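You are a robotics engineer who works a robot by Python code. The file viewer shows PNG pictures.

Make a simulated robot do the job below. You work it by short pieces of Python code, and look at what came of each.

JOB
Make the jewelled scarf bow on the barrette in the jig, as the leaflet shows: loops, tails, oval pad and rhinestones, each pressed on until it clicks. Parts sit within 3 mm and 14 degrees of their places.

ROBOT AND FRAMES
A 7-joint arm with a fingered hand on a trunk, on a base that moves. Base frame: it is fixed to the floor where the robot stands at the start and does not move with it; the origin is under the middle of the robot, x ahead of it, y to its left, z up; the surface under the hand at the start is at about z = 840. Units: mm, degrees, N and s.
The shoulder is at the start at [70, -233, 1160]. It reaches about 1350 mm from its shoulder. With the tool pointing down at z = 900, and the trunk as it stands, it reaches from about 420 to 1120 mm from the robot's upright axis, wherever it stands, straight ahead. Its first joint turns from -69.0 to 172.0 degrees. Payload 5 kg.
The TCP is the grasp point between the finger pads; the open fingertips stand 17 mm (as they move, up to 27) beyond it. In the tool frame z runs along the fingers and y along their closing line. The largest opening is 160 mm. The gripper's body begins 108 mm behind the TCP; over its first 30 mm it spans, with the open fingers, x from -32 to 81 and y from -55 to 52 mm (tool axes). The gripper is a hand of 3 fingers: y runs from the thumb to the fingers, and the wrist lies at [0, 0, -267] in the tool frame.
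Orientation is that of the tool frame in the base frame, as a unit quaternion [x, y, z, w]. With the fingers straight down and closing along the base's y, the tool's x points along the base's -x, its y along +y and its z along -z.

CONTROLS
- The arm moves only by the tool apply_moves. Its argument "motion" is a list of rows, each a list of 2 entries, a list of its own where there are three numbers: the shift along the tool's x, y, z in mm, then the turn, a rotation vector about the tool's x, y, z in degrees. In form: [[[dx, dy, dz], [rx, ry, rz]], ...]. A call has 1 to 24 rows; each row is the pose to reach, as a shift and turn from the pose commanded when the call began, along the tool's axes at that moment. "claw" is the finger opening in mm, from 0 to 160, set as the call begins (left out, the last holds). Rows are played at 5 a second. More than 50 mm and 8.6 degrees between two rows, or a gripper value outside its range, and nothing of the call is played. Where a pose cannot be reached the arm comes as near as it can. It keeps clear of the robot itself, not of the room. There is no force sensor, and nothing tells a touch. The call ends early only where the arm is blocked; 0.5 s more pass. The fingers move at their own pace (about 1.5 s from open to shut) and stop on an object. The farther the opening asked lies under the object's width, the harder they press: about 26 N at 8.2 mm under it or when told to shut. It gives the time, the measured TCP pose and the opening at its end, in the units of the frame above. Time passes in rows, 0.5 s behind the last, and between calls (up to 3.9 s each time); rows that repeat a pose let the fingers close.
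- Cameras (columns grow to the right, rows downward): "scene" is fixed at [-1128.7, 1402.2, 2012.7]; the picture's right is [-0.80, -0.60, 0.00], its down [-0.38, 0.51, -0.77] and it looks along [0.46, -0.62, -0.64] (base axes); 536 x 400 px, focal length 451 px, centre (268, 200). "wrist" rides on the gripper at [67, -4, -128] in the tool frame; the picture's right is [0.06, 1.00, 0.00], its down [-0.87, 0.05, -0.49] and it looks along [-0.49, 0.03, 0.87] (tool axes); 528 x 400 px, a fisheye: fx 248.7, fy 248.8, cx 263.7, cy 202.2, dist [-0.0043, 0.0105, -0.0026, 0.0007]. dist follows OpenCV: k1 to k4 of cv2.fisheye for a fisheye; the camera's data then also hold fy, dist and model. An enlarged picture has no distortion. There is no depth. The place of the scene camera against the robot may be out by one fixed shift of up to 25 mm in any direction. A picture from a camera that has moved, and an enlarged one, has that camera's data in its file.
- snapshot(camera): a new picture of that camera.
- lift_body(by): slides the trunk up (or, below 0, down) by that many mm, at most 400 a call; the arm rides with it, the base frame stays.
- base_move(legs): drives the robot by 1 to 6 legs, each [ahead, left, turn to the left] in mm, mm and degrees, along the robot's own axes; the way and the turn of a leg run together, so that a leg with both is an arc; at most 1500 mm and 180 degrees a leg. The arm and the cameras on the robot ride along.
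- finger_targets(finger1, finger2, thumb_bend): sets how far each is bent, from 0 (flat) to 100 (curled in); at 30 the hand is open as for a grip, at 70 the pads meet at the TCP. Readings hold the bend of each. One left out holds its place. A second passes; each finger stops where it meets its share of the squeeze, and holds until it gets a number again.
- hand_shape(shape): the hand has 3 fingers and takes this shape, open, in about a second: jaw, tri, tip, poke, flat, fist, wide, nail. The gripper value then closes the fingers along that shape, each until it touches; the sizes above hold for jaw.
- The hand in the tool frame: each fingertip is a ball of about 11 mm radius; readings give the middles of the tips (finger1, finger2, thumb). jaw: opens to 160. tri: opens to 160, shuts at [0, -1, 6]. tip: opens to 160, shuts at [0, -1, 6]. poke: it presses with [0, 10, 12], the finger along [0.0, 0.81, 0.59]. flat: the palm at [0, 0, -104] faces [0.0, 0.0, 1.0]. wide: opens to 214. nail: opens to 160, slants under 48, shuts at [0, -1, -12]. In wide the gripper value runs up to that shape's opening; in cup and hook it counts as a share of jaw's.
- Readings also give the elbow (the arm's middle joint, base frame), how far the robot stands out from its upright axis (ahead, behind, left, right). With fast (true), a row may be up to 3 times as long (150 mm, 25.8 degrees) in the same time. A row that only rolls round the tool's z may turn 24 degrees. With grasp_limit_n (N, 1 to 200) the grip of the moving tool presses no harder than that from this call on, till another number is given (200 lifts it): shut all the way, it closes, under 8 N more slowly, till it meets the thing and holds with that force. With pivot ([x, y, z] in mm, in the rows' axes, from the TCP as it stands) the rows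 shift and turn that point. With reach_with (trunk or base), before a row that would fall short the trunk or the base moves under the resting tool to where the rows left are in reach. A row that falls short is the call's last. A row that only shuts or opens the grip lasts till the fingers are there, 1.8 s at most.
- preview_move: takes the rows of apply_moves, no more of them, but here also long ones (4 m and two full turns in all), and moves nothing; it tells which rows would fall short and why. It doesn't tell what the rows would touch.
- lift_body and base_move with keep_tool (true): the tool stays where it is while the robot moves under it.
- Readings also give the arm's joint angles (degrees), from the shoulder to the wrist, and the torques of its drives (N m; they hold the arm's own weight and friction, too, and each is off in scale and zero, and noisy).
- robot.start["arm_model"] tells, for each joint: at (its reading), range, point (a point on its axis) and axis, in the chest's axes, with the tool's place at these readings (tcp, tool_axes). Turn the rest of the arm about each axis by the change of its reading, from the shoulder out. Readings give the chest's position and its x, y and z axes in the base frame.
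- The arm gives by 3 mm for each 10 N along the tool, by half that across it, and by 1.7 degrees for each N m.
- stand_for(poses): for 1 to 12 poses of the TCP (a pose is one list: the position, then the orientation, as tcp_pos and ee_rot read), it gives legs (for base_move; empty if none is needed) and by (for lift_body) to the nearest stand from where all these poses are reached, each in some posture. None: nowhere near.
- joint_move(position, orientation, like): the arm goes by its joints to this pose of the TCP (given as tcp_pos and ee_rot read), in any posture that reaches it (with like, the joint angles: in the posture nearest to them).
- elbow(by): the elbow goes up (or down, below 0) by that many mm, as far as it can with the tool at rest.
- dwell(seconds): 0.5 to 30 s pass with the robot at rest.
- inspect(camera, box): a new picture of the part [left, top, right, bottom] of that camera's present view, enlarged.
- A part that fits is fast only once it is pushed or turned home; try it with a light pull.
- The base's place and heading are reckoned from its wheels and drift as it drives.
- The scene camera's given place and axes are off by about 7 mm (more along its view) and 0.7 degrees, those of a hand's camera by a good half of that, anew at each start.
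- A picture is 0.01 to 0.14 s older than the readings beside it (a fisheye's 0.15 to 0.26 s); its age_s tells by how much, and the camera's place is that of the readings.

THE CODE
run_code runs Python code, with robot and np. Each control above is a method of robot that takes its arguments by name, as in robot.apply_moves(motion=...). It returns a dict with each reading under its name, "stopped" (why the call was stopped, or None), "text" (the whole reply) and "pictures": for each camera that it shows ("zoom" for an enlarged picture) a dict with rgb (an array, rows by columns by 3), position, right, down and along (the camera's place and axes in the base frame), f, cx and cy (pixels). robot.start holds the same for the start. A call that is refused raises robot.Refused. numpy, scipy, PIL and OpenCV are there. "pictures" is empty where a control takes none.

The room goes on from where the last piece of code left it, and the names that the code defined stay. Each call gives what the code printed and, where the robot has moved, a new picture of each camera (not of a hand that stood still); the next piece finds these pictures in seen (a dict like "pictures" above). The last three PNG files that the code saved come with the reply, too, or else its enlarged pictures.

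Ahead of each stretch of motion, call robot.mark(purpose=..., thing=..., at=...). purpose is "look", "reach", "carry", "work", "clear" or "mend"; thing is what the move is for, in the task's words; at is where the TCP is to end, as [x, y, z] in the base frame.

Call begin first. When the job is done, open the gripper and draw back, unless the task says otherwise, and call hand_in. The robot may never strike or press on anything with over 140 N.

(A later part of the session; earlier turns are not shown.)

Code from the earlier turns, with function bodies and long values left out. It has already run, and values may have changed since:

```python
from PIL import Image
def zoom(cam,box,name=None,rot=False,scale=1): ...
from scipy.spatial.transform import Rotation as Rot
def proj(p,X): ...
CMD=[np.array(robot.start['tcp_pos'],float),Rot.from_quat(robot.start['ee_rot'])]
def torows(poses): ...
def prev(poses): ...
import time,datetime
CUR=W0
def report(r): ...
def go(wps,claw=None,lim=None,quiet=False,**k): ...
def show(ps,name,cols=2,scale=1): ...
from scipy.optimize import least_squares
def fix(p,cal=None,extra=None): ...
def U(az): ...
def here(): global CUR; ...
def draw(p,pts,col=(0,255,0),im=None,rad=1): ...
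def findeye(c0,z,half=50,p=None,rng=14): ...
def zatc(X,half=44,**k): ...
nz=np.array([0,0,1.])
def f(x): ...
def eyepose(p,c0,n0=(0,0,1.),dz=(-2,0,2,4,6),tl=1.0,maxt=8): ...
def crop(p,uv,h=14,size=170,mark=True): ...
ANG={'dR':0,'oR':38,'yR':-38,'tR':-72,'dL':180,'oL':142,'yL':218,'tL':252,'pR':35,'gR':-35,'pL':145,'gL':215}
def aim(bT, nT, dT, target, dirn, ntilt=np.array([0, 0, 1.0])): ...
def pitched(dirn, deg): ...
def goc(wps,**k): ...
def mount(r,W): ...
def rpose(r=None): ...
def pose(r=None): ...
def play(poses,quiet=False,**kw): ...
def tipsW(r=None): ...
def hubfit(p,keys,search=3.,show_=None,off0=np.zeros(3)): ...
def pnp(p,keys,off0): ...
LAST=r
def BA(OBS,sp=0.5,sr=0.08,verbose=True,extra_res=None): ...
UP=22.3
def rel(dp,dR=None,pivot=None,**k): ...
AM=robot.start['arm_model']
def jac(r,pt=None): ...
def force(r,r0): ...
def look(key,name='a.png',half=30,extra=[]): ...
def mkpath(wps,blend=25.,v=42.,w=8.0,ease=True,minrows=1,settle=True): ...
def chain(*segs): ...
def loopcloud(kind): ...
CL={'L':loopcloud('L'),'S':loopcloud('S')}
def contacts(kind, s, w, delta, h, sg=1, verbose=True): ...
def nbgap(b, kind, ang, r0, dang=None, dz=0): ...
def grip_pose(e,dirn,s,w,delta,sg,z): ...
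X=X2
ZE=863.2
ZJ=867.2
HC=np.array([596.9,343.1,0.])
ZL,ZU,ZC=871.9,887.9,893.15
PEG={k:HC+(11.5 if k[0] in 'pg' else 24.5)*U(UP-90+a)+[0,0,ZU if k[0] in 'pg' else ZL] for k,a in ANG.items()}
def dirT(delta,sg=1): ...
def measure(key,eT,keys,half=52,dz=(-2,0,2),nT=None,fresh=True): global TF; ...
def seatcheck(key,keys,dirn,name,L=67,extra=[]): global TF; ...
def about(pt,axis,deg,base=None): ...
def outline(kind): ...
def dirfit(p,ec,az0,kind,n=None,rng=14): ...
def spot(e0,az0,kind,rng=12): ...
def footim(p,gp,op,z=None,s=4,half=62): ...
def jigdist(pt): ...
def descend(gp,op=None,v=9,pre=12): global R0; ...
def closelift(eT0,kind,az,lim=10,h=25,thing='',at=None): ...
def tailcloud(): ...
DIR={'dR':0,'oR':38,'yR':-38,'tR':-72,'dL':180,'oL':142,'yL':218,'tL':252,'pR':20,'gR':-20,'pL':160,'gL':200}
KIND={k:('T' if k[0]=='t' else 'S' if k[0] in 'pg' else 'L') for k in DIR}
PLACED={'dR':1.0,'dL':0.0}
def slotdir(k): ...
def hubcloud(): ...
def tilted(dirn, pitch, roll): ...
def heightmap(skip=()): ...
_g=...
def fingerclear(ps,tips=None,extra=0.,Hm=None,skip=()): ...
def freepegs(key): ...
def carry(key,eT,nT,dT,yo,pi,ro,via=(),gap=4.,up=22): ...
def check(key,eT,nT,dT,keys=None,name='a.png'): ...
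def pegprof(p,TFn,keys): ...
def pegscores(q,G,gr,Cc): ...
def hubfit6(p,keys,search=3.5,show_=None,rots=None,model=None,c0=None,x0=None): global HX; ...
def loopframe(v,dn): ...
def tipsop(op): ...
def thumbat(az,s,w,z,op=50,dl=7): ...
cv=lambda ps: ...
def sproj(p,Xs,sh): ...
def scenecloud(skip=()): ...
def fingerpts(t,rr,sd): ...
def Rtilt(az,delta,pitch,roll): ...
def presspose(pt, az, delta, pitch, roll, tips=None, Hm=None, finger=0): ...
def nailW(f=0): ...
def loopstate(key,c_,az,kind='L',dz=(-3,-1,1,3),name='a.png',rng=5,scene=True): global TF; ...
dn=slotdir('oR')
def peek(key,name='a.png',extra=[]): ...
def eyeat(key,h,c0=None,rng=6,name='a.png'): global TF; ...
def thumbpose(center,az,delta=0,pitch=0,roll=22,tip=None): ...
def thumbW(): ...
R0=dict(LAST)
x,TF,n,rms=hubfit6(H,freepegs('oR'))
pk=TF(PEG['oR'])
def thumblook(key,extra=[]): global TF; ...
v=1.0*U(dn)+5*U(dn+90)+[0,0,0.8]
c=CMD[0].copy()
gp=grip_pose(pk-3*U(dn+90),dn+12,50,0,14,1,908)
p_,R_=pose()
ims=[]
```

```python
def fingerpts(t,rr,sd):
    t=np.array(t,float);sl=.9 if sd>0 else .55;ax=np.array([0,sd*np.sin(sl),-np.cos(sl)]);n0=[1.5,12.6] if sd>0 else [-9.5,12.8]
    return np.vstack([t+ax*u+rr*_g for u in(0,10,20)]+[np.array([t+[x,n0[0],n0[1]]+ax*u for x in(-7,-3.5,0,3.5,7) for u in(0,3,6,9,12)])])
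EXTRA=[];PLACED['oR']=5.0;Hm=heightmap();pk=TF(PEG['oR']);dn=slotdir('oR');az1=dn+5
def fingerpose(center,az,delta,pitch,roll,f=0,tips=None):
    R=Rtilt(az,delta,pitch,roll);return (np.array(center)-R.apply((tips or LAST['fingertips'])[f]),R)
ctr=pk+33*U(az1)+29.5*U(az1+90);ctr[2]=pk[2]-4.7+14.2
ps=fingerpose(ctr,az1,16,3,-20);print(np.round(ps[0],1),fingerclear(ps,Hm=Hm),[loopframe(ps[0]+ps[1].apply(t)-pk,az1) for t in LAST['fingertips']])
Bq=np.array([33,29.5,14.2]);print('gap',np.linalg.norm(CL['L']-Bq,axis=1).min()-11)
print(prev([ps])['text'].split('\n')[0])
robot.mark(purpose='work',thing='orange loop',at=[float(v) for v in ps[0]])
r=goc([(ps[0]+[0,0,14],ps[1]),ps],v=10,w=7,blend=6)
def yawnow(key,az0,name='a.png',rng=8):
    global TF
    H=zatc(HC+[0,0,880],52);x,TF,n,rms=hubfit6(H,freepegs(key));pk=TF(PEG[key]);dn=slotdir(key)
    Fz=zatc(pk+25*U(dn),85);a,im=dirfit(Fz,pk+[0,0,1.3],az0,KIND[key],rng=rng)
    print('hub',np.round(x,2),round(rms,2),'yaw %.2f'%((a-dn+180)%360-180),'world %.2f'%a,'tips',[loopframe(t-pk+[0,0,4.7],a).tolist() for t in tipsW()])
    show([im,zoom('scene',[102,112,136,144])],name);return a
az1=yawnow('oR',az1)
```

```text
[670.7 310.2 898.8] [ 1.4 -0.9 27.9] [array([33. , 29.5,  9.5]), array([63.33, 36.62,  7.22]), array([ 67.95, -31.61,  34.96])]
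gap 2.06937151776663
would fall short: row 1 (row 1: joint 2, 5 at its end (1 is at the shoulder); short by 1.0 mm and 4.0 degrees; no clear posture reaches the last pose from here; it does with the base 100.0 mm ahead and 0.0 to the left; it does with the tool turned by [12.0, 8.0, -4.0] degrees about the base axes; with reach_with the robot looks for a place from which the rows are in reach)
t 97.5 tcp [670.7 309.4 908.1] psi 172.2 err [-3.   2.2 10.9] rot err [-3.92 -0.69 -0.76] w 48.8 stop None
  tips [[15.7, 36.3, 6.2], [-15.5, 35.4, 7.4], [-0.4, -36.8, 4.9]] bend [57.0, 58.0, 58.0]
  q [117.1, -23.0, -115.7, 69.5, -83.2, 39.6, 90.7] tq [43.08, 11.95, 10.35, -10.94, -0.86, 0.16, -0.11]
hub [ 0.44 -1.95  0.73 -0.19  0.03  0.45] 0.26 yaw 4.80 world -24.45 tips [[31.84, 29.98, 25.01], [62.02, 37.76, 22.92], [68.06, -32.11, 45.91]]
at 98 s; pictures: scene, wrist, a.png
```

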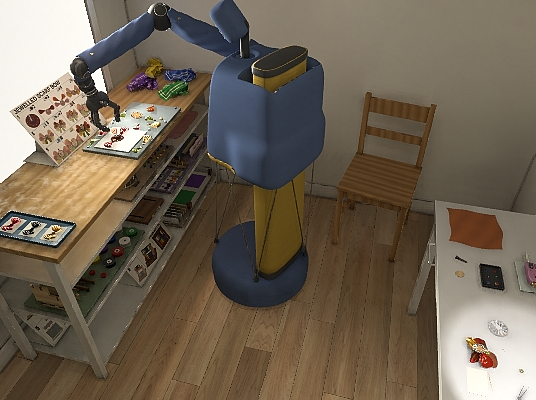

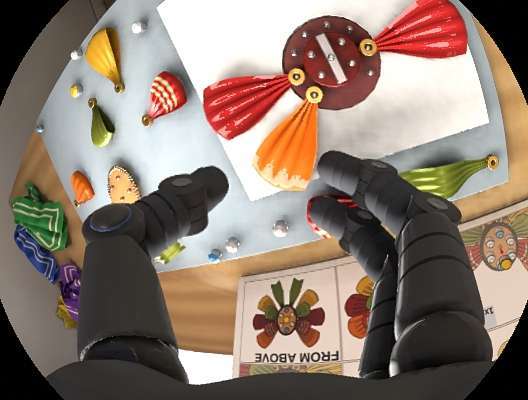

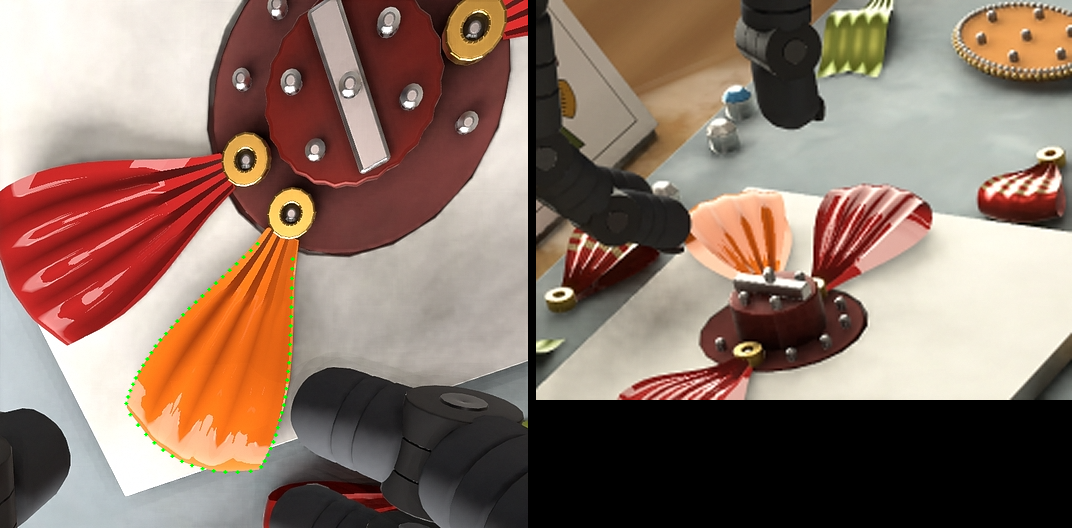

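```python
print(LAST['text'])
print(robot.preview_move(motion=[[[0,0,0],[0,0,0]]])['text']);print(np.round(tipsW(),1))
tp=[]
for k in('oR','oL','yL','yR','tL','tR'):
    dn_=slotdir(k);c=PEG[k]+45*U(dn_)+[0,0,28]
    tp+=[(c,Rtilt(dn_,7,15,-20)),(c,Rtilt(dn_,7,16,10))]
print(robot.stand_for(poses=[list(p)+list(R.as_quat()) for p,R in tp])['text'])
```

```text
time: 97.5
tcp_pos: [670.7, 309.4, 908.1]
ee_rot: [0.065, 0.988, -0.138, -0.027]
gripper_width: 48.8
shape: jaw
bend: [57.0, 58.0, 58.0]
fingertips: [[15.7, 36.3, 6.2], [-15.5, 35.4, 7.4], [-0.4, -36.8, 4.9]]
joint angles: [117.1, -23.0, -115.7, 69.5, -83.2, 39.6, 90.7]
joint torques: [43.08, 11.95, 10.35, -10.94, -0.86, 0.16, -0.11]
elbow: [527.0, 20.7, 1373.0]
out of reach, approached as far as the arm can: row 4 (row 4: joint 2, 5 at its end (1 is at the shoulder); short by 3.0 mm and 4.0 degrees)
joints allow a turn about the tool's z of: [80.0, -260.0]
trunk travel left (down, up): [-550.0, 390.0]
robot x, y, heading: [-0.2, -2.7, -0.2]
stands out: [748.0, 280.0, 469.0, 323.0]
chest position: [4.8, 0.4, 1157.1]
chest axes: [[1.0, 0.0001, -0.0045], [-0.0001, 1.0, -0.0004], [0.0045, 0.0004, 1.0]]
every row is in reach
fingertips at the last pose, as now bent (base frame): [[660.0, 344.0, 894.0], [689.0, 339.0, 892.0], [666.0, 273.0, 914.0]]
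[[660.1 343.3 893. ]
 [690.8 337.9 890.9]
 [667.4 271.7 913.9]]
legs: None
by: None
at 98 s; pictures: scene, wrist
```

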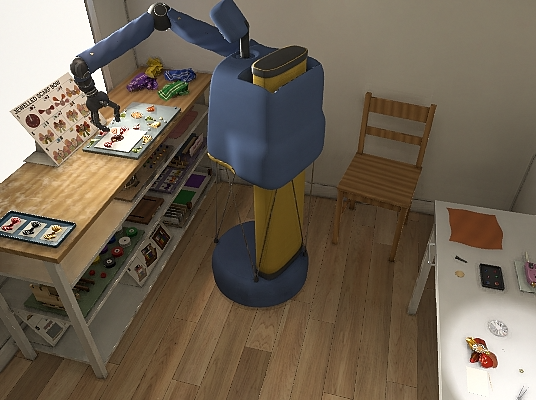

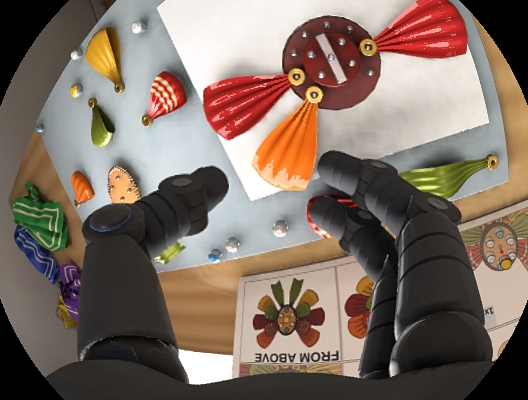

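```python
CMD[0],CMD[1]=rpose()
AXS=np.array(AM['axis']);AXS/=np.linalg.norm(AXS,axis=1)[:,None];PTS_=np.array(AM['point']);LO,HI=np.array(AM['range']).T;AT=np.array(AM['at'])
T0=Rot.from_matrix(np.array(AM['tool_axes']).T).as_matrix()
def rodr(a,t):K=np.array([[0,-a[2],a[1]],[a[2],0,-a[0]],[-a[1],a[0],0]]);return np.eye(3)+np.sin(t)*K+(1-np.cos(t))*K@K
def fk(qd):
    q=np.radians(qd-AT);R=np.eye(3);t=np.zeros(3);ax=[];ps=[]
    for i in range(7):
        a=R@AXS[i];p=R@PTS_[i]+t;ax.append(a);ps.append(p);Ri=rodr(a,q[i]);R=Ri@R;t=Ri@(t-p)+p
    return R@np.array(AM['tcp'])+t,R@T0,np.array(ax),np.array(ps)
def ikmargin(pos,zax,q0):
    def f(q6):
        p,R,_,_=fk(np.r_[q6,0]);m=np.minimum(q6-LO[:6],HI[:6]-q6)
        return np.r_[(p-pos),(R[:,2]-zax)*300,np.maximum(0,30-m)**2*0.002]
    s=least_squares(f,np.clip(q0[:6],LO[:6]+1,HI[:6]-1),bounds=(LO[:6],HI[:6]),max_nfev=60)
    e_=np.abs(s.fun[:6]).max();m=np.minimum(s.x-LO[:6],HI[:6]-s.x)
    return (m.min() if e_<1.5 else -e_),s.x
tests=[(HC+40*U(a+180)+[0,0,900],-np.cos(np.radians(24))*nz-np.sin(np.radians(24))*U(a)) for a in range(0,360,45)]
tests+=[(np.array(p,float),-nz) for p in[(690,40,877),(440,360,877),(790,160,877),(670,430,877),(603,-52,877),(550,140,877)]]
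q0=np.array(LAST['joint angles'])
t=time.time()
for al,tw,hd,lift in[(0,0,0,0),(0,0,0,200),(0,0,22,200),(0,50,22,200),(200,50,22,100),(200,50,22,250),(350,50,22,200),(200,50,0,200)]:
    b=al*U(UP+90)+tw*U(UP)+[4,0,1158+lift];Q=Rot.from_euler('z',-hd,degrees=True)
    print(al,tw,hd,lift,[int(ikmargin(Q.apply(p-b),Q.apply(z),np.array([120,5,-112,95,-60,25,0.]))[0]) for p,z in tests])
print(time.time()-t)
```

```text
0 0 0 0 [9, 0, -15, 0, 6, 16, 22, 19, 25, 5, 22, 0, 20, 25]
0 0 0 200 [7, -3, -21, -8, 4, 16, 21, 18, 25, 3, 21, 0, 24, 24]
0 0 22 200 [28, 19, 14, 14, 19, 28, 33, 30, 21, 21, 23, 22, 14, 19]
0 50 22 200 [29, 21, 15, 14, 19, 27, 29, 30, 21, 20, 23, 24, 8, 13]
200 50 22 100 [24, 17, 13, 14, 16, 14, 18, 25, 13, 9, 17, 23, 5, 6]
200 50 22 250 [25, 17, 13, 13, 17, 21, 24, 31, 20, 16, 22, 24, 17, 14]
350 50 22 200 [20, 13, 10, 11, 17, 17, 22, 29, 15, 9, 19, 22, 9, 15]
200 50 0 200 [25, 15, 10, 12, 21, 30, 29, 30, 22, 21, 23, 18, 21, 22]
9.65686559677124
at 98 s; pictures: none, as the robot has not moved
```

```python
for al,tw,hd,lift in[(0,0,22,0),(0,0,22,120),(0,0,26,150)]:
    b=al*U(UP+90)+tw*U(UP)+[4,0,1158+lift];Q=Rot.from_euler('z',-hd,degrees=True)
    print(al,tw,hd,lift,[int(ikmargin(Q.apply(p-b),Q.apply(z),np.array([120,5,-112,95,-60,25,0.]))[0]) for p,z in tests])
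robot.mark(purpose='reach',thing='orange loop',at=[668,310,930])
r=go([(CMD[0]+[-3,0,24],Rtilt(az1,16,3,-12))],v=16,settle=False);print(r['text'])
r=robot.base_move(legs=[[0,0,22]],keep_tool=True);print(r['text'])
```

```text
0 0 22 0 [29, 19, 15, 16, 22, 28, 30, 35, 19, 24, 20, 23, 8, 14]
0 0 22 120 [28, 19, 15, 15, 20, 28, 32, 31, 20, 22, 21, 23, 10, 16]
0 0 26 150 [28, 19, 15, 15, 19, 27, 30, 32, 19, 25, 21, 24, 9, 15]
t 98.6 tcp [668.1 309.4 932.2] psi 171.6 err [0.4 0.  0.1] rot err [ 0.26  0.09 -0.14] w 48.8 stop None
  tips [[15.7, 36.3, 6.2], [-15.5, 35.4, 7.4], [-0.4, -36.8, 4.9]] bend [57.0, 58.0, 58.0]
  q [120.9, -20.4, -115.3, 75.1, -76.7, 39.9, 97.1] tq [43.64, 13.2, 11.3, -12.31, -0.69, 0.31, -0.01]
time: 98.6
tcp_pos: [668.1, 309.4, 932.2]
ee_rot: [0.072, 0.991, -0.109, -0.013]
gripper_width: 48.8
shape: jaw
bend: [57.0, 58.0, 58.0]
fingertips: [[15.7, 36.3, 6.2], [-15.5, 35.4, 7.4], [-0.4, -36.8, 4.9]]
joint angles: [120.9, -20.4, -115.3, 75.1, -76.7, 39.9, 97.1]
joint torques: [43.64, 13.2, 11.3, -12.31, -0.69, 0.31, -0.01]
elbow: [519.1, -6.5, 1410.1]
joints allow a turn about the tool's z of: [70.0, -30.0]
trunk travel left (down, up): [-550.0, 390.0]
robot x, y, heading: [-0.2, -2.7, -0.2]
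stands out: [733.0, 280.0, 443.0, 321.0]
chest position: [5.5, 0.8, 1159.2]
chest axes: [[1.0, 0.0001, -0.0043], [-0.0001, 1.0, -0.0005], [0.0043, 0.0005, 1.0]]
time: 102.2
tcp_pos: [670.8, 302.4, 933.0]
ee_rot: [0.078, 0.991, -0.11, -0.013]
gripper_width: 48.8
shape: jaw
bend: [57.0, 58.0, 58.0]
fingertips: [[15.7, 36.3, 6.2], [-15.5, 35.4, 7.4], [-0.4, -36.8, 4.9]]
joint angles: [120.0, 5.8, -118.7, 92.2, -77.1, 34.0, 108.9]
joint torques: [48.69, 4.35, 13.69, -9.1, -1.03, 0.13, 0.19]
elbow: [620.8, -29.2, 1424.2]
trunk travel left (down, up): [-549.0, 391.0]
robot x, y, heading: [-4.1, 0.6, 21.4]
stands out: [824.0, 280.0, 280.0, 343.0]
chest position: [5.1, -0.2, 1157.6]
chest axes: [[0.9303, 0.3668, -0.0049], [-0.3668, 0.9303, 0.0014], [0.0051, 0.0005, 1.0]]
at 102 s; pictures: scene, wrist
```

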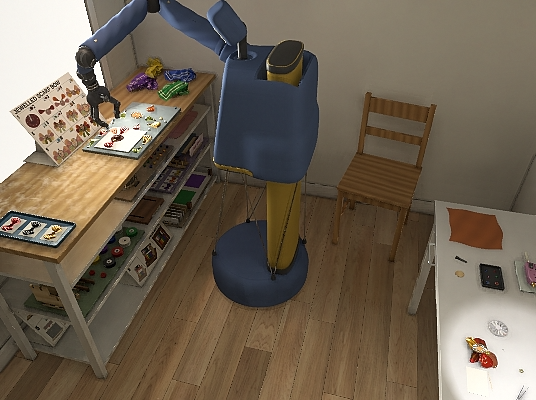

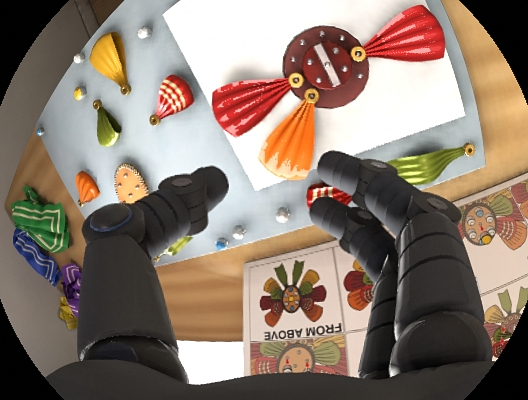

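```python
LAST=r;CMD[0],CMD[1]=rpose();here()
H=zatc(HC+[0,0,880],52);x,TF,n,rms=hubfit6(H,freepegs('oR'),search=10,rots=[-1,1]);print(np.round(x,2),n,rms)
show([draw(H,[TF(PEG[k]) for k in PEG])],'a.png')
for k in('eP2','eP1','eY1','eT1'):
    c,s,p=findeye(X[k],ZE,half=40,rng=12);print(k,np.round(c-X[k],1),round(s,1))
pk=TF(PEG['oR']);az1=slotdir('oR')+4.9
ctr=pk+33*U(az1)+29.5*U(az1+90);ctr[2]=pk[2]-4.7+14.2
for pi,ro in((6,-17),(6,-20),(15,-20),(20,-15)):
    ps=fingerpose(ctr,az1,16,pi,ro);print(pi,ro,prev([ps])['text'].split('\n')[0])
```

```text
[ 4.14 -7.53  1.67 -0.13 -0.19 -0.02] 10 0.27926442010368074
eP2 [3.6 4.4 0.1] 1.2
eP1 [ 2.4 -9.7  0.1] 7.1
eY1 [ 1.7 -9.6  0.1] 6.2
eT1 [ 5.5 -8.4  0.1] 13.1
6 -17 every row is in reach
6 -20 every row is in reach
15 -20 every row is in reach
20 -15 every row is in reach
at 102 s; pictures: scene, wrist, a.png
```

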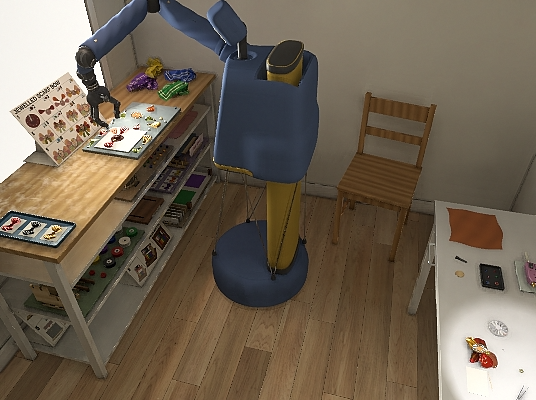

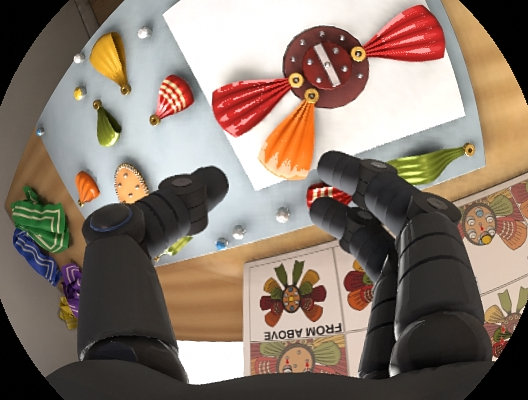

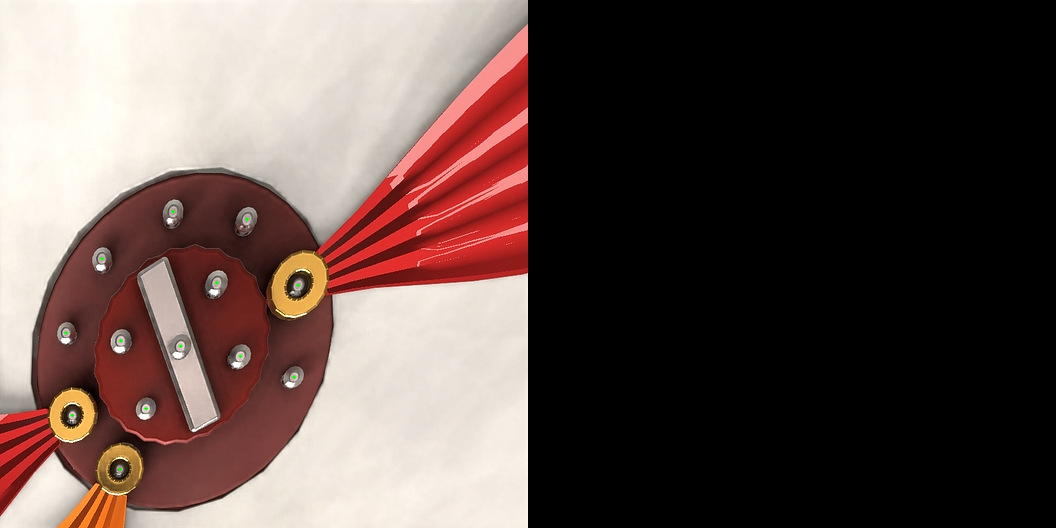

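```python
sh=np.array([4.3,-7.0,0]);Qs=Rot.from_euler('z',-0.5,degrees=True);HC0=HC.copy()
def newframe(Y):return HC0+sh+Qs.apply(np.array(Y)-HC0)
X={k:newframe(v) for k,v in X.items()};HC=HC0+sh;UP=21.8
PEG={k:HC+(11.5 if k[0] in 'pg' else 24.5)*U(UP-90+a)+[0,0,ZU if k[0] in 'pg' else ZL] for k,a in ANG.items()};PEG['c']=HC+[0,0,ZC];HUBC=hubcloud()
x,TF,n,rms=hubfit6(H,freepegs('oR'),search=2);print(np.round(x,2),rms)
def goc(wps,**k):
    p,R=pose();e_=p-CMD[0];dR=R.inv()*CMD[1];w=[(a-e_,b*dR) for a,b in wps]
    pv=robot.preview_move(motion=torows(w))['text']
    if 'every row is in reach' not in pv: raise RuntimeError(pv)
    return go(w,**k)
pk=TF(PEG['oR']);az1=slotdir('oR')+4.9;Hm=heightmap()
ctr=pk+33*U(az1)+29.5*U(az1+90);ctr[2]=ZJ+0.6+14.3
ps=fingerpose(ctr,az1,16,7,-17);print(fingerclear(ps,Hm=Hm))
robot.mark(purpose='work',thing='orange loop',at=[float(v) for v in ps[0]])
r=goc([(ps[0]+[0,0,14],ps[1]),ps],v=10,w=7,blend=6)
az1=yawnow('oR',az1)
```

```text
[-0.16 -0.53  1.66 -0.14 -0.17  0.48] 0.2750558543380017
[ 2.2  2.4 27.7]
t 104.3 tcp [673.4 303.7 900.1] psi 171.4 err [-0.7  1.6  1.1] rot err [ 0.02 -0.16 -0.08] w 48.8 stop None
  tips [[15.7, 36.3, 6.2], [-15.5, 35.4, 7.4], [-0.4, -36.8, 4.9]] bend [57.0, 58.0, 58.0]
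  q [121.8, -1.3, -127.6, 90.1, -72.6, 37.9, 110.0] tq [50.09, 4.78, 12.71, -10.52, -1.21, 0.25, 0.17]
hub [-0.9  -0.07 -0.12 -0.07 -0.1   0.42] 0.22 yaw 4.21 world -25.57 tips [[32.38, 30.48, 14.22], [62.6, 38.37, 14.41], [67.08, -31.13, 38.83]]
at 104 s; pictures: scene, wrist, a.png
```

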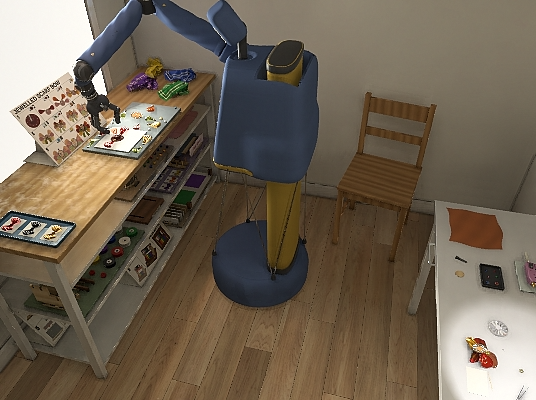

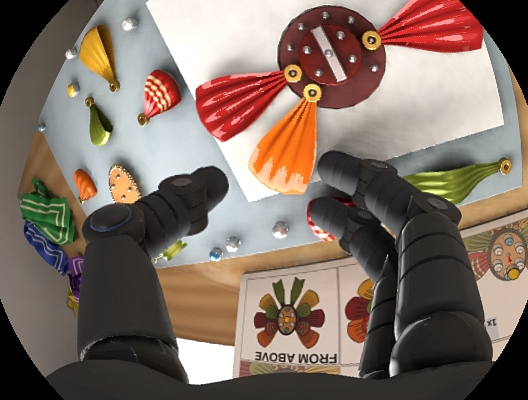

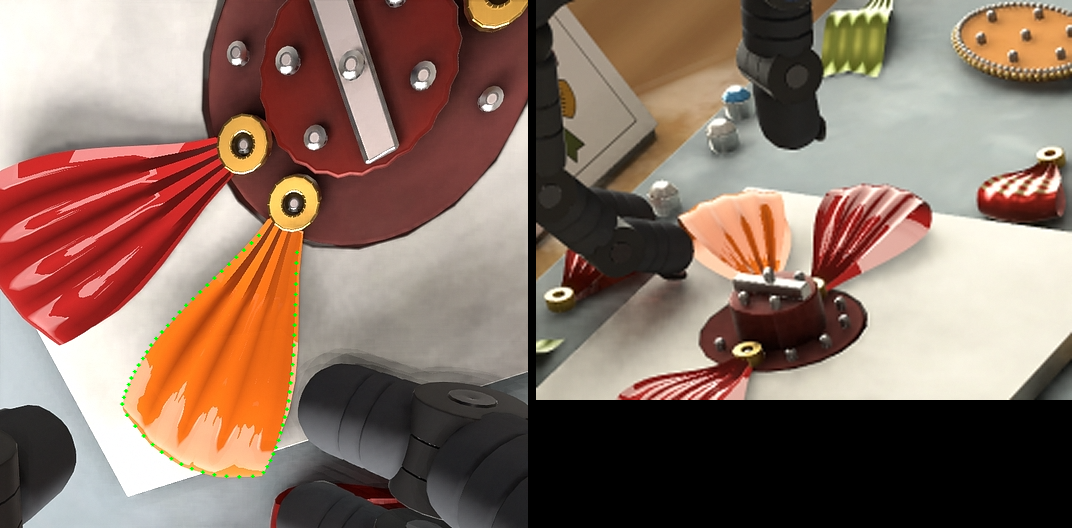

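```python
r=play([tuple(CMD)],grasp_limit_n=1.5,quiet=True)
def ft(**k):
    global LAST
    r=robot.finger_targets(**k);LAST=r;report(r);here();return r
r=ft(finger1=60.7)
az1=yawnow('oR',az1)
```

```text
t 105.5 tcp [673.5 303.7 900. ] psi 171.4 err [-0.6  1.6  1. ] rot err [ 0.02 -0.16 -0.08] w 56.0 stop None
  tips [[14.9, 32.7, 6.1], [-15.5, 35.4, 7.4], [-0.4, -36.8, 4.9]] bend [59.0, 58.0, 58.0]
  q [121.8, -1.3, -127.6, 90.1, -72.6, 37.8, 110.0] tq [49.36, 5.71, 10.96, -9.05, -0.82, 0.19, 0.04]
hub [-0.21 -0.95 -0.36 -0.09 -0.02  0.4 ] 0.24 yaw 4.35 world -25.45 tips [[33.26, 27.85, 15.62], [61.79, 38.71, 14.55], [66.12, -30.8, 38.98]]
at 106 s; pictures: scene, wrist, a.png
```

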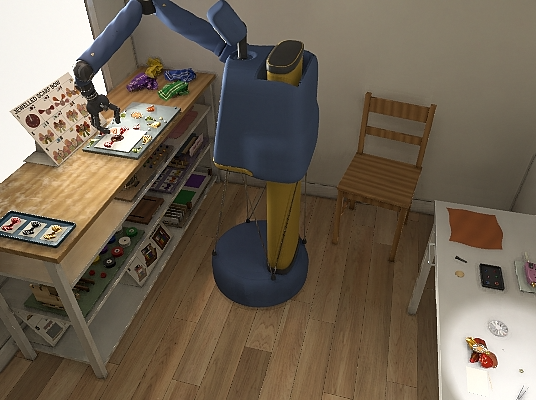

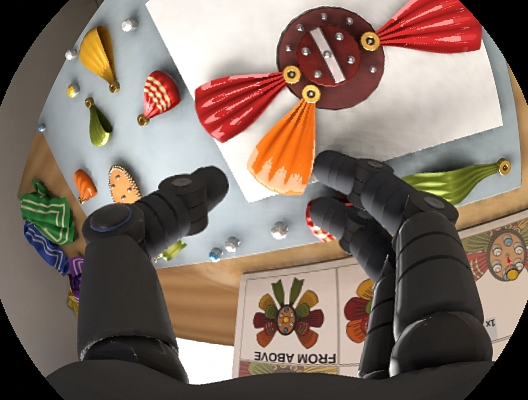

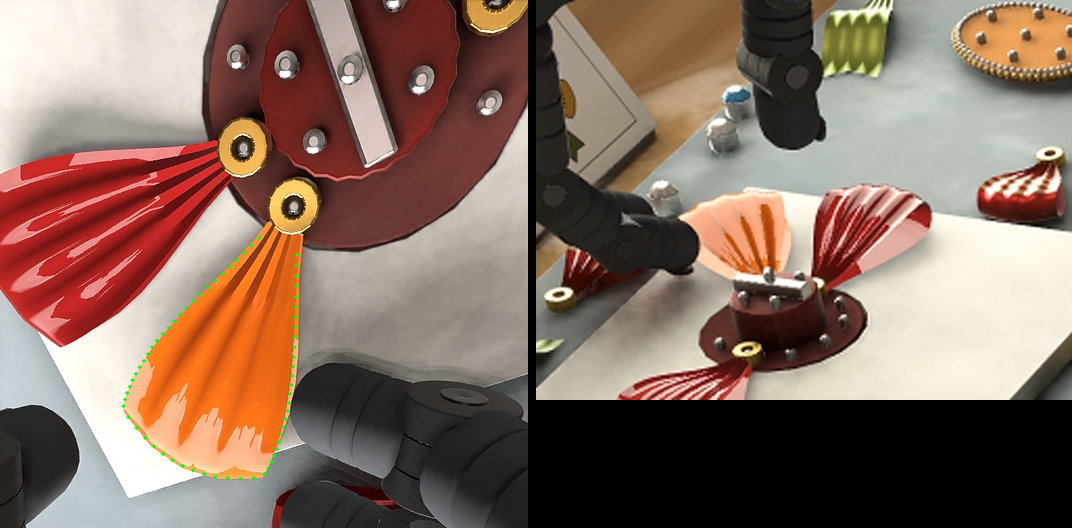

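```python
r=ft(finger1=62.5);print(r['text'])
az1=yawnow('oR',az1)
```

```text
t 106.5 tcp [673.5 303.7 900. ] psi 171.4 err [-0.6  1.6  1. ] rot err [ 0.02 -0.16 -0.08] w 52.0 stop None
  tips [[16.0, 28.2, 7.5], [-15.5, 35.4, 7.4], [-0.4, -36.8, 4.9]] bend [61.0, 58.0, 58.0]
  q [121.8, -1.3, -127.6, 90.1, -72.6, 37.8, 110.0] tq [49.48, 7.16, 10.78, -8.52, -0.91, 0.24, 0.01]
time: 106.5
tcp_pos: [673.5, 303.7, 900.0]
ee_rot: [0.077, 0.984, -0.159, 0.005]
gripper_width: 52.0
shape: fingers
bend: [61.0, 58.0, 58.0]
fingertips: [[16.0, 28.2, 7.5], [-15.5, 35.4, 7.4], [-0.4, -36.8, 4.9]]
joint angles: [121.8, -1.3, -127.6, 90.1, -72.6, 37.8, 110.0]
joint torques: [49.48, 7.16, 10.78, -8.52, -0.91, 0.24, 0.01]
elbow: [588.4, 27.6, 1437.2]
trunk travel left (down, up): [-549.0, 391.0]
robot x, y, heading: [-4.1, 0.6, 21.4]
stands out: [830.0, 280.0, 280.0, 315.0]
chest position: [5.9, 0.2, 1158.8]
chest axes: [[0.9304, 0.3665, -0.0049], [-0.3665, 0.9304, 0.0012], [0.005, 0.0007, 1.0]]
hub [-0.4  -1.15 -0.25 -0.09 -0.07 -1.55] 0.24 yaw 3.80 world -27.95 tips [[32.55, 25.53, 15.63], [60.07, 42.43, 14.52], [67.43, -26.82, 38.94]]
at 107 s; pictures: scene, wrist, a.png
```

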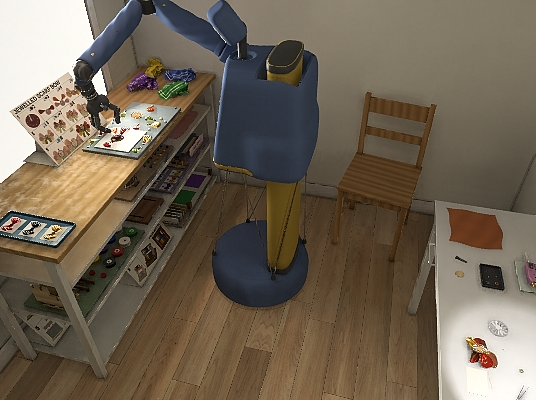

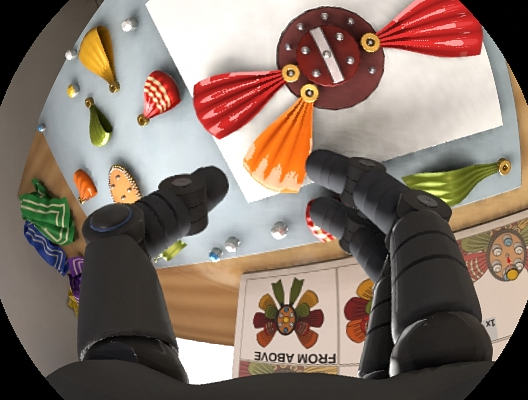

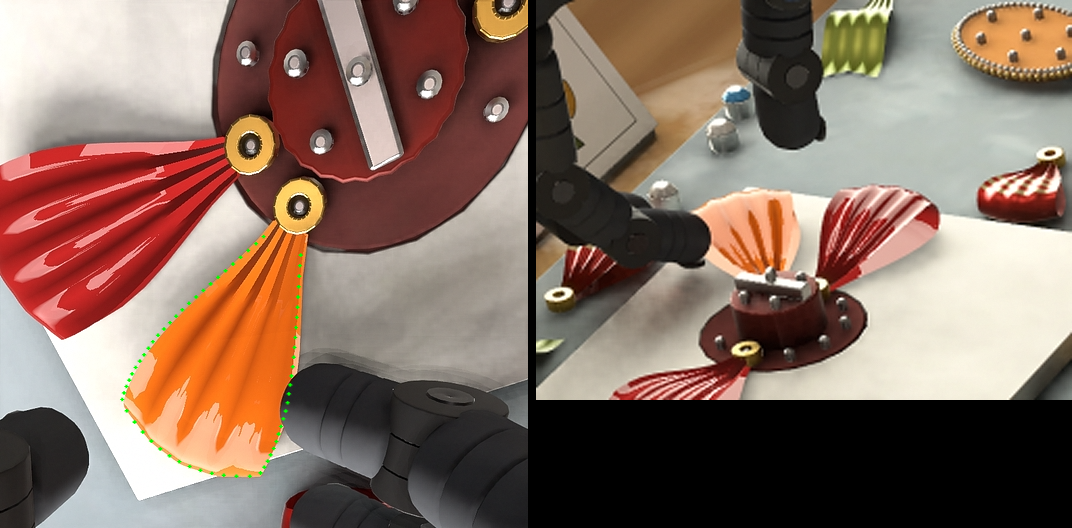

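```python
import inspect as _ins
print(PEG,DIR,KIND,PLACED)
print({k:np.round(v,1) for k,v in X.items()})
print(CMD, rpose())
```

```text
{'dR': array([610.29851197, 313.35209724, 871.9       ]), 'oR': array([622.37473265, 323.77601131, 871.9       ]), 'yR': array([594.3647179, 312.5728047, 871.9      ]), 'tR': array([582.37705367, 320.41731236, 871.9       ]), 'dL': array([592.10148803, 358.84790276, 871.9       ]), 'oL': array([608.0352821, 359.6271953, 871.9      ]), 'yL': array([580.02526735, 348.42398869, 871.9       ]), 'tL': array([576.75386403, 334.47628944, 871.9       ]), 'pR': array([610.8227896 , 329.80302293, 887.9       ]), 'gR': array([598.57396499, 324.90384262, 887.9       ]), 'pL': array([603.82603501, 347.29615738, 887.9       ]), 'gL': array([591.5772104 , 342.39697707, 887.9       ]), 'c': array([601.2 , 336.1 , 893.15])} {'dR': 0, 'oR': 38, 'yR': -38, 'tR': -72, 'dL': 180, 'oL': 142, 'yL': 218, 'tL': 252, 'pR': 20, 'gR': -20, 'pL': 160, 'gL': 200} {'dR': 'L', 'oR': 'L', 'yR': 'L', 'tR': 'T', 'dL': 'L', 'oL': 'L', 'yL': 'L', 'tL': 'T', 'pR': 'S', 'gR': 'S', 'pL': 'S', 'gL': 'S'} {'dR': 1.0, 'dL': 0.0, 'oR': 5.0}
{'oR': array([622.5, 323.7, 871.9]), 'dR': array([610.4, 313.3, 871.9]), 'yR': array([594.4, 312.5, 871.9]), 'tR': array([582.4, 320.4, 871.9]), 'tL': array([576.8, 334.5, 871.9]), 'yL': array([580.1, 348.4, 871.9]), 'dL': array([592.3, 358.8, 871.9]), 'gR': array([598.6, 324.9, 887.9]), 'pR': array([610.9, 329.7, 887.9]), 'gL': array([591.6, 342.4, 887.9]), 'pL': array([603.9, 347.3, 887.9]), 'c': array([601.2, 336. , 893.2]), 'eY1': array([593.3, 147.4, 863.1]), 'eP1': array([630.4, 178.9, 863.1]), 'eY2': array([469.1, 288.1, 863.1]), 'eG1': array([454.1, 315.8, 863.1]), 'jig1': array([701.4, 274.1, 867.3]), 'jig2': array([631.4, 450.2, 867.3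]), 'tray1': array([674.6, 488.3, 857.2]), 'tray2': array([591.3, -81.2, 857.2]), 'eT1': array([660.6, 462.5, 863.1]), 'eP2': array([700.8, 367.4, 863.1]), 'padc': array([707.1, 123.9, 869.6]), 'w1': array([543.9, 183.3, 866.3]), 'eT2': array([804.4, 119.4, 863.1]), 'eO2': array([725.3,  -3.4, 863.1]), 'oL': array([608.2, 359.7, 871.9]), 'eO1': array([663.4, 197.6, 863.1])}
[array([674.06701391, 302.14198649, 898.98527149]), Rotation.from_matrix(array([[-0.98783184,  0.15455489, -0.01735045],
                            [ 0.1521744 ,  0.93747771, -0.31301516],
                            [-0.03211236, -0.31184663, -0.94958963]]))] (array([673.5, 303.7, 900. ]), Rotation.from_matrix(array([[-0.98808594,  0.15320398, -0.01465346],
                            [ 0.15002236,  0.93754821, -0.31384175],
                            [-0.03434348, -0.31230096, -0.94936223]])))
at 107 s; pictures: none, as the robot has not moved
```

```python
here()
Image.fromarray(CUR['rgb']).resize((1056,800),Image.LANCZOS).save('w.png')
S=zoom('scene',[60,80,200,185],'s.png',scale=2)
peek('oR')
```

```text
at 107 s; pictures: w.png, s.png, a.png
```

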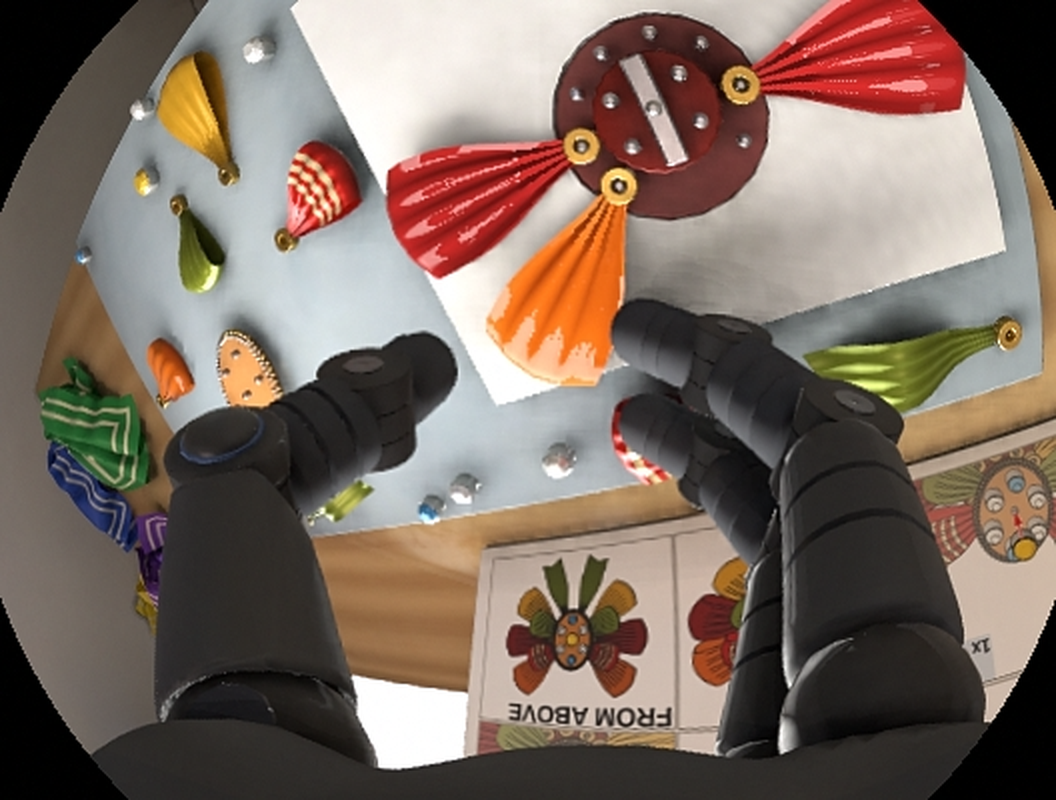

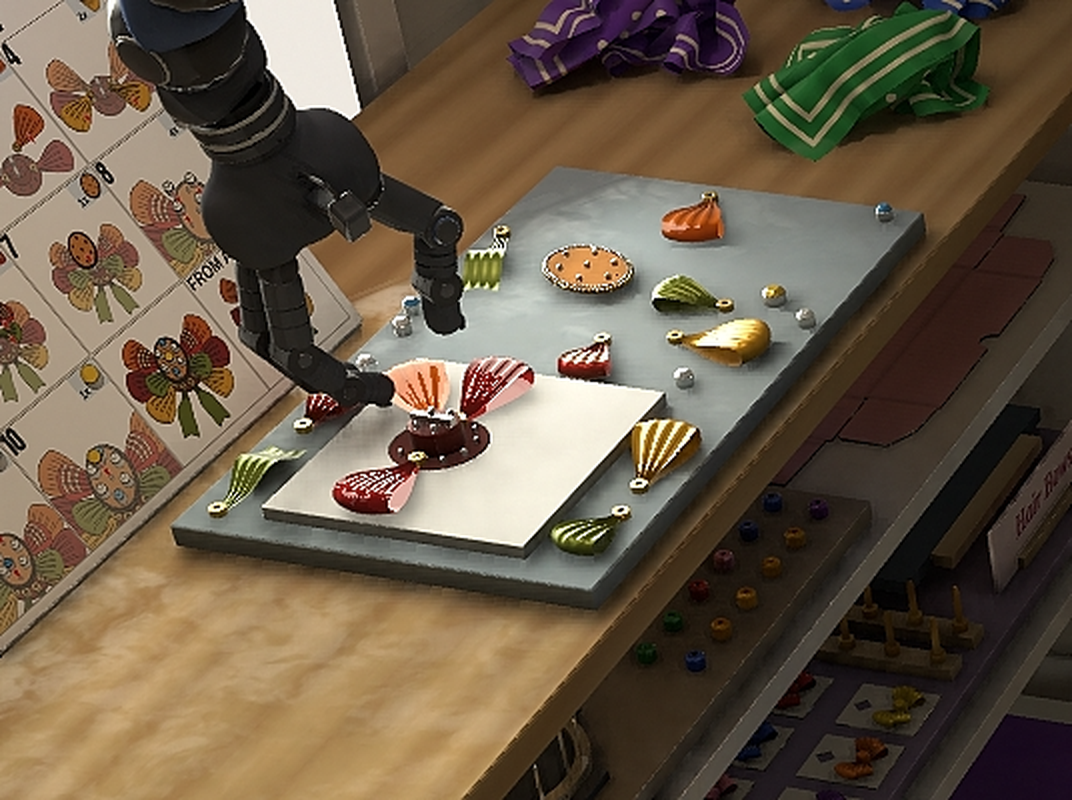

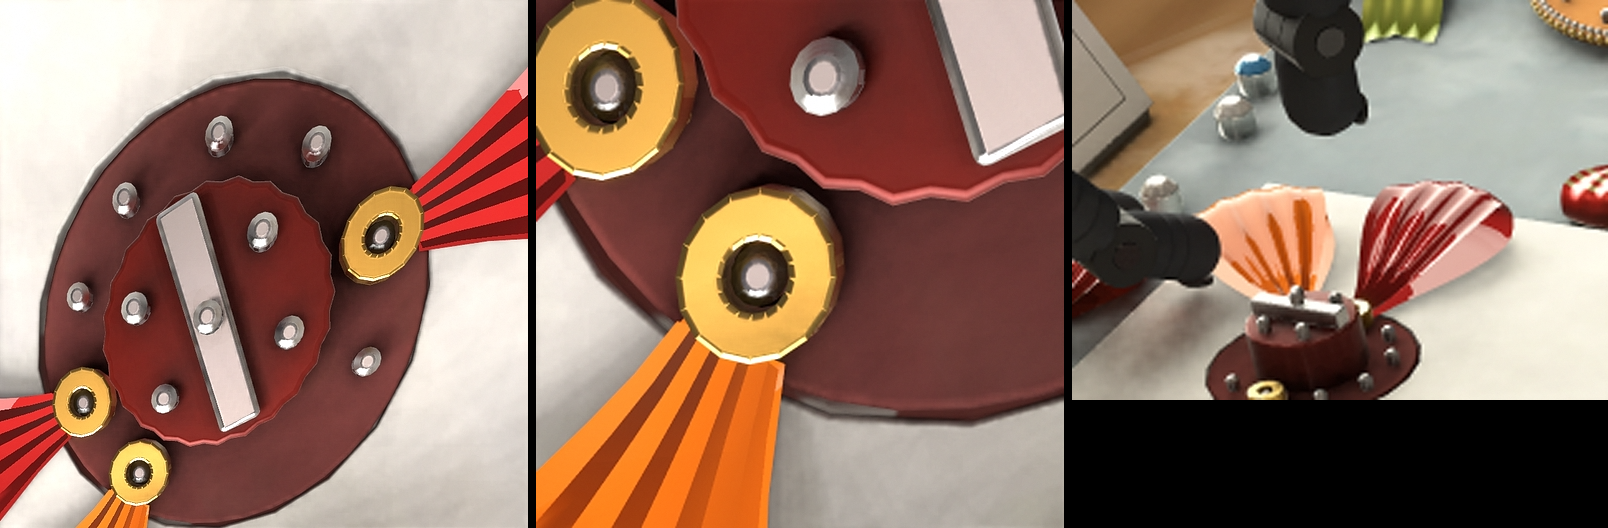

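```python
print(LAST['fingertips'],LAST['bend'],LAST['gripper_width'],LAST['joint angles'])
PLACED['oR']=4.0
H=zatc(HC+[0,0,880],52);x,TF,n,rms=hubfit6(H,freepegs('oR'));print(np.round(x,2),rms)
Hm=heightmap()
dn=slotdir('oR')+4;pk=TF(PEG['oR'])
for op in (50,64):
  for dl in (17,30,45):
    for pi,ro in((12,-17),(18,-17),(18,-10),(12,-10),(7,-17)):
        ps,cl=presspose(pk+8*U(dn),dn,dl,pi,ro,tips=tipsop(op),Hm=Hm)
        W=ps[0]+ps[1].apply(fingerpts(tipsop(op)[0],11,1));ij=np.round(W[:,:2]-HC[:2]+130).astype(int);k_=np.argmin(W[:,2]-Hm[ij[:,0],ij[:,1]])
        print(op,dl,pi,ro,np.round(ps[0],1),cl,'touch',loopframe(W[k_]-pk+[0,0,4.7],dn))
```

```text
[[16.0, 28.2, 7.5], [-15.5, 35.4, 7.4], [-0.4, -36.8, 4.9]] [61.0, 58.0, 58.0] 52.0 [121.8, -1.3, -127.6, 90.1, -72.6, 37.8, 110.0]
[-0.41 -1.16 -0.24 -0.09  0.02 -1.57] 0.203996532427414
50 17 12 -17 [642.2 286.4 905.2] [ 0.  -4.4 18.2] touch [21.23  4.31  7.49]
50 17 18 -17 [639.6 288.1 906.4] [ 0.  -1.8 19.8] touch [20.95  4.51  7.53]
50 17 18 -10 [638.3 284.9 903.3] [ 0.  -0.8 13.2] touch [8.  0.  4.3]
50 17 12 -10 [640.8 283.4 902. ] [ 0.  -3.2 11.5] touch [21.17  4.27  7.55]
50 17 7 -17 [638.9 286.1 902.8] [ 0.  -7.5 14.7] touch [ 6.33 -0.52  5.95]
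50 30 12 -17 [647.5 290.4 904.1] [ 0.  -6.  20.4] touch [ 4.98 -1.77  6.  ]
50 30 18 -17 [648.5 292.3 906.5] [ 0.  -3.  24.1] touch [19.87  7.24  6.94]
50 30 18 -10 [647.1 289.3 904.4] [ 0.  -1.1 19. ] touch [6.37 2.28 5.95]
50 30 12 -10 [649.6 287.7 902. ] [ 0.  -3.8 17.6] touch [19.99  7.11  6.99]
50 30 7 -17 [640.7 288.8 908.1] [ 0.  -1.1 21. ] touch [-6.69  1.36 15.97]
50 45 12 -17 [648.  294.  910.1] [ 0.   5.3 31.6] touch [-10.03  10.13  21.22]
50 45 18 -17 [650.6 297.2 914. ] [ 0.   9.3 39.6] touch [-10.39  13.46  21.19]
50 45 18 -10 [655.8 296.5 907.2] [ 0.  10.  35.9] touch [-10.51  12.46  21.25]
50 45 12 -10 [653.4 293.3 905.8] [ 0.   4.9 31.9] touch [-9.97 12.57 21.2 ]
50 45 7 -17 [648.2 292.2 906.1] [ 0.   1.7 27.8] touch [-9.95 11.69 21.26]
64 17 12 -17 [640.8 280.  907.5] [ 0.  -4.4 30.9] touch [21.23  4.31  7.49]
64 17 18 -17 [638.1 281.7 908.8] [ 0.  -1.8 30.1] touch [20.95  4.51  7.53]
64 17 18 -10 [636.8 278.3 905.1] [ 0.  -0.8 26.8] touch [8.  0.  4.3]
64 17 12 -10 [639.4 276.7 903.5] [ 0.  -3.2 29.6] touch [21.17  4.27  7.55]
64 17 7 -17 [637.7 279.5 905. ] [ 0.  -7.5 27.9] touch [ 6.33 -0.52  5.95]
64 30 12 -17 [647.8 283.9 906.5] [ 0.  -6.  38.2] touch [ 4.98 -1.77  6.  ]
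64 30 18 -17 [648.6 285.9 909.2] [ 0.  -3.  39.9] touch [19.87  7.24  6.94]
64 30 18 -10 [647.1 282.6 906.5] [ 0.  -1.1 35.9] touch [6.37 2.28 5.95]
64 30 12 -10 [649.8 280.9 903.7] [ 0.  -3.8 31. ] touch [19.99  7.11  6.99]
64 30 7 -17 [641.  282.1 910.3] [ 0.  -1.1 37.9] touch [-6.69  1.36 15.97]
64 45 12 -17 [650.1 287.7 912.5] [ 0.   5.3 44. ] touch [-10.03  10.13  21.22]
64 45 18 -17 [652.5 291.1 916.9] [ 0.   9.3 51.3] touch [-10.39  13.46  21.19]
64 45 18 -10 [657.6 290.2 909.5] [ 0.  10.  40.5] touch [-10.51  12.46  21.25]
64 45 12 -10 [655.3 286.9 907.6] [ 0.   4.9 35.6] touch [-9.97 12.57 21.2 ]
64 45 7 -17 [650.3 285.8 908.2] [ 0.   1.7 37.2] touch [-9.95 11.69 21.26]
at 107 s; pictures: 510_zoom.png
```

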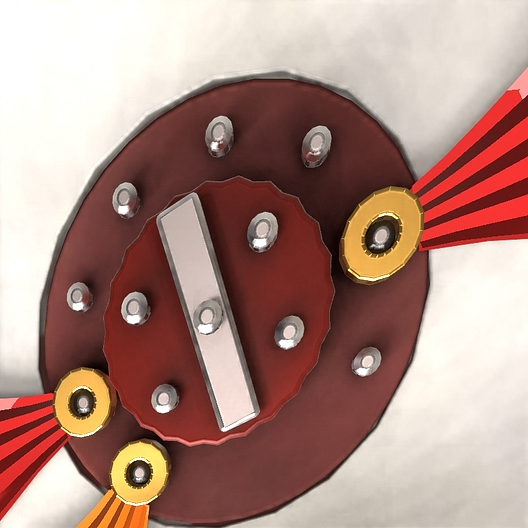

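```python
for pi,ro in((21,-12),(22,-10),(20,-8)):
    ps,cl=presspose(pk+8*U(dn),dn,17,pi,ro,tips=tipsop(52),Hm=Hm)
    W=ps[0]+ps[1].apply(fingerpts(tipsop(52)[0],11,1));ij=np.round(W[:,:2]-HC[:2]+130).astype(int);k_=np.argmin(W[:,2]-Hm[ij[:,0],ij[:,1]])
    print(pi,ro,np.round(ps[0],1),cl,'touch',loopframe(W[k_]-pk+[0,0,4.7],dn),prev([ps])['text'].split('\n')[0])
ps,cl=presspose(pk+8*U(dn),dn,17,21,-10,tips=tipsop(52),Hm=Hm)
p0,Rc=pose()
wps=[(p0+[0,0,20]+3*U(dn+90),Rc),(ps[0]+[0,0,16]+4*U(dn),ps[1]),(ps[0]+[0,0,4],ps[1])]
pth=mkpath(wps,v=20,w=6,blend=8)
for q_ in pth: print(np.round(q_[0],1),fingerclear(q_,tips=tipsop(52),Hm=Hm))
```

```text
21 -12 [637.  285.6 905.6] [ 0.   0.6 17.3] touch [8.  0.  4.3] every row is in reach
22 -10 [636.2 285.  905.1] [ 0.   1.4 16. ] touch [8.  0.  4.3] every row is in reach
20 -8 [636.8 283.6 903.5] [ 0.   0.8 13.4] touch [8.  0.  4.3] every row is in reach
[674.6 303.5 906.8] [ 9.3 10.2 28.5]
[668.8 301.3 919.4] [21.  23.5 43.7]
[656.5 293.4 920. ] [15.9 16.3 33.8]
[644.2 285.5 920.5] [14.7 14.5 32.2]
[637.8 284.1 912.6] [ 7.6  8.4 23.8]
[636.7 284.7 908.9] [ 4.   5.1 19.9]
[636.7 284.7 908.8] [ 4.   4.9 19.7]
at 107 s; pictures: scene, wrist
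```

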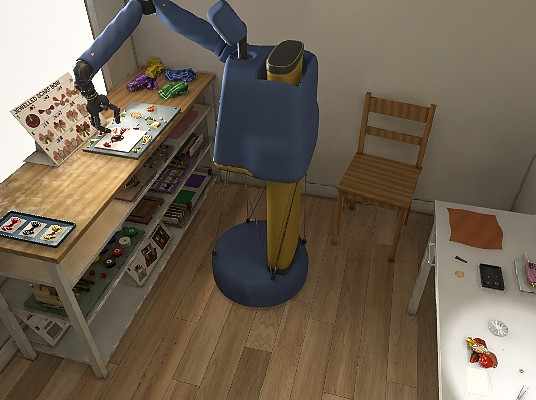

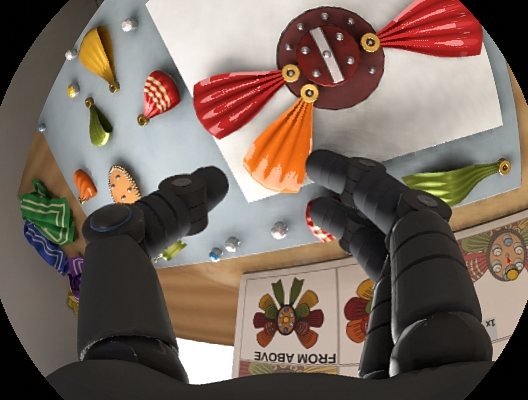

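```python
robot.mark(purpose='work',thing='orange loop',at=[float(a) for a in ps[0]])
r=goc(wps,claw=52,lim=10,v=20,w=6,blend=8)
R0=dict(LAST)
H=zatc(HC+[0,0,880],52)
print('nail',loopframe(nailW()-pk+[0,0,4.7],dn),fingerclear(pose(),Hm=Hm))
peek('oR')
```

```text
t 108.5 tcp [636.1 285.5 909.9] psi 171.3 err [-0.7  1.5  1.2] rot err [-0.21 -0.11  0.21] w 51.9 stop None
  tips [[14.4, 37.1, 6.2], [-14.5, 36.8, 6.1], [-0.4, -37.6, 4.7]] bend [57.0, 57.0, 57.0]
  q [126.0, -2.0, -124.3, 103.6, -73.0, 24.2, 126.2] tq [43.58, 7.17, 9.98, -9.05, -1.15, 0.1, 0.1]
nail [8.14 1.24 9.34] [ 5.   6.1 20.4]
at 108 s; pictures: scene, wrist, a.png
```

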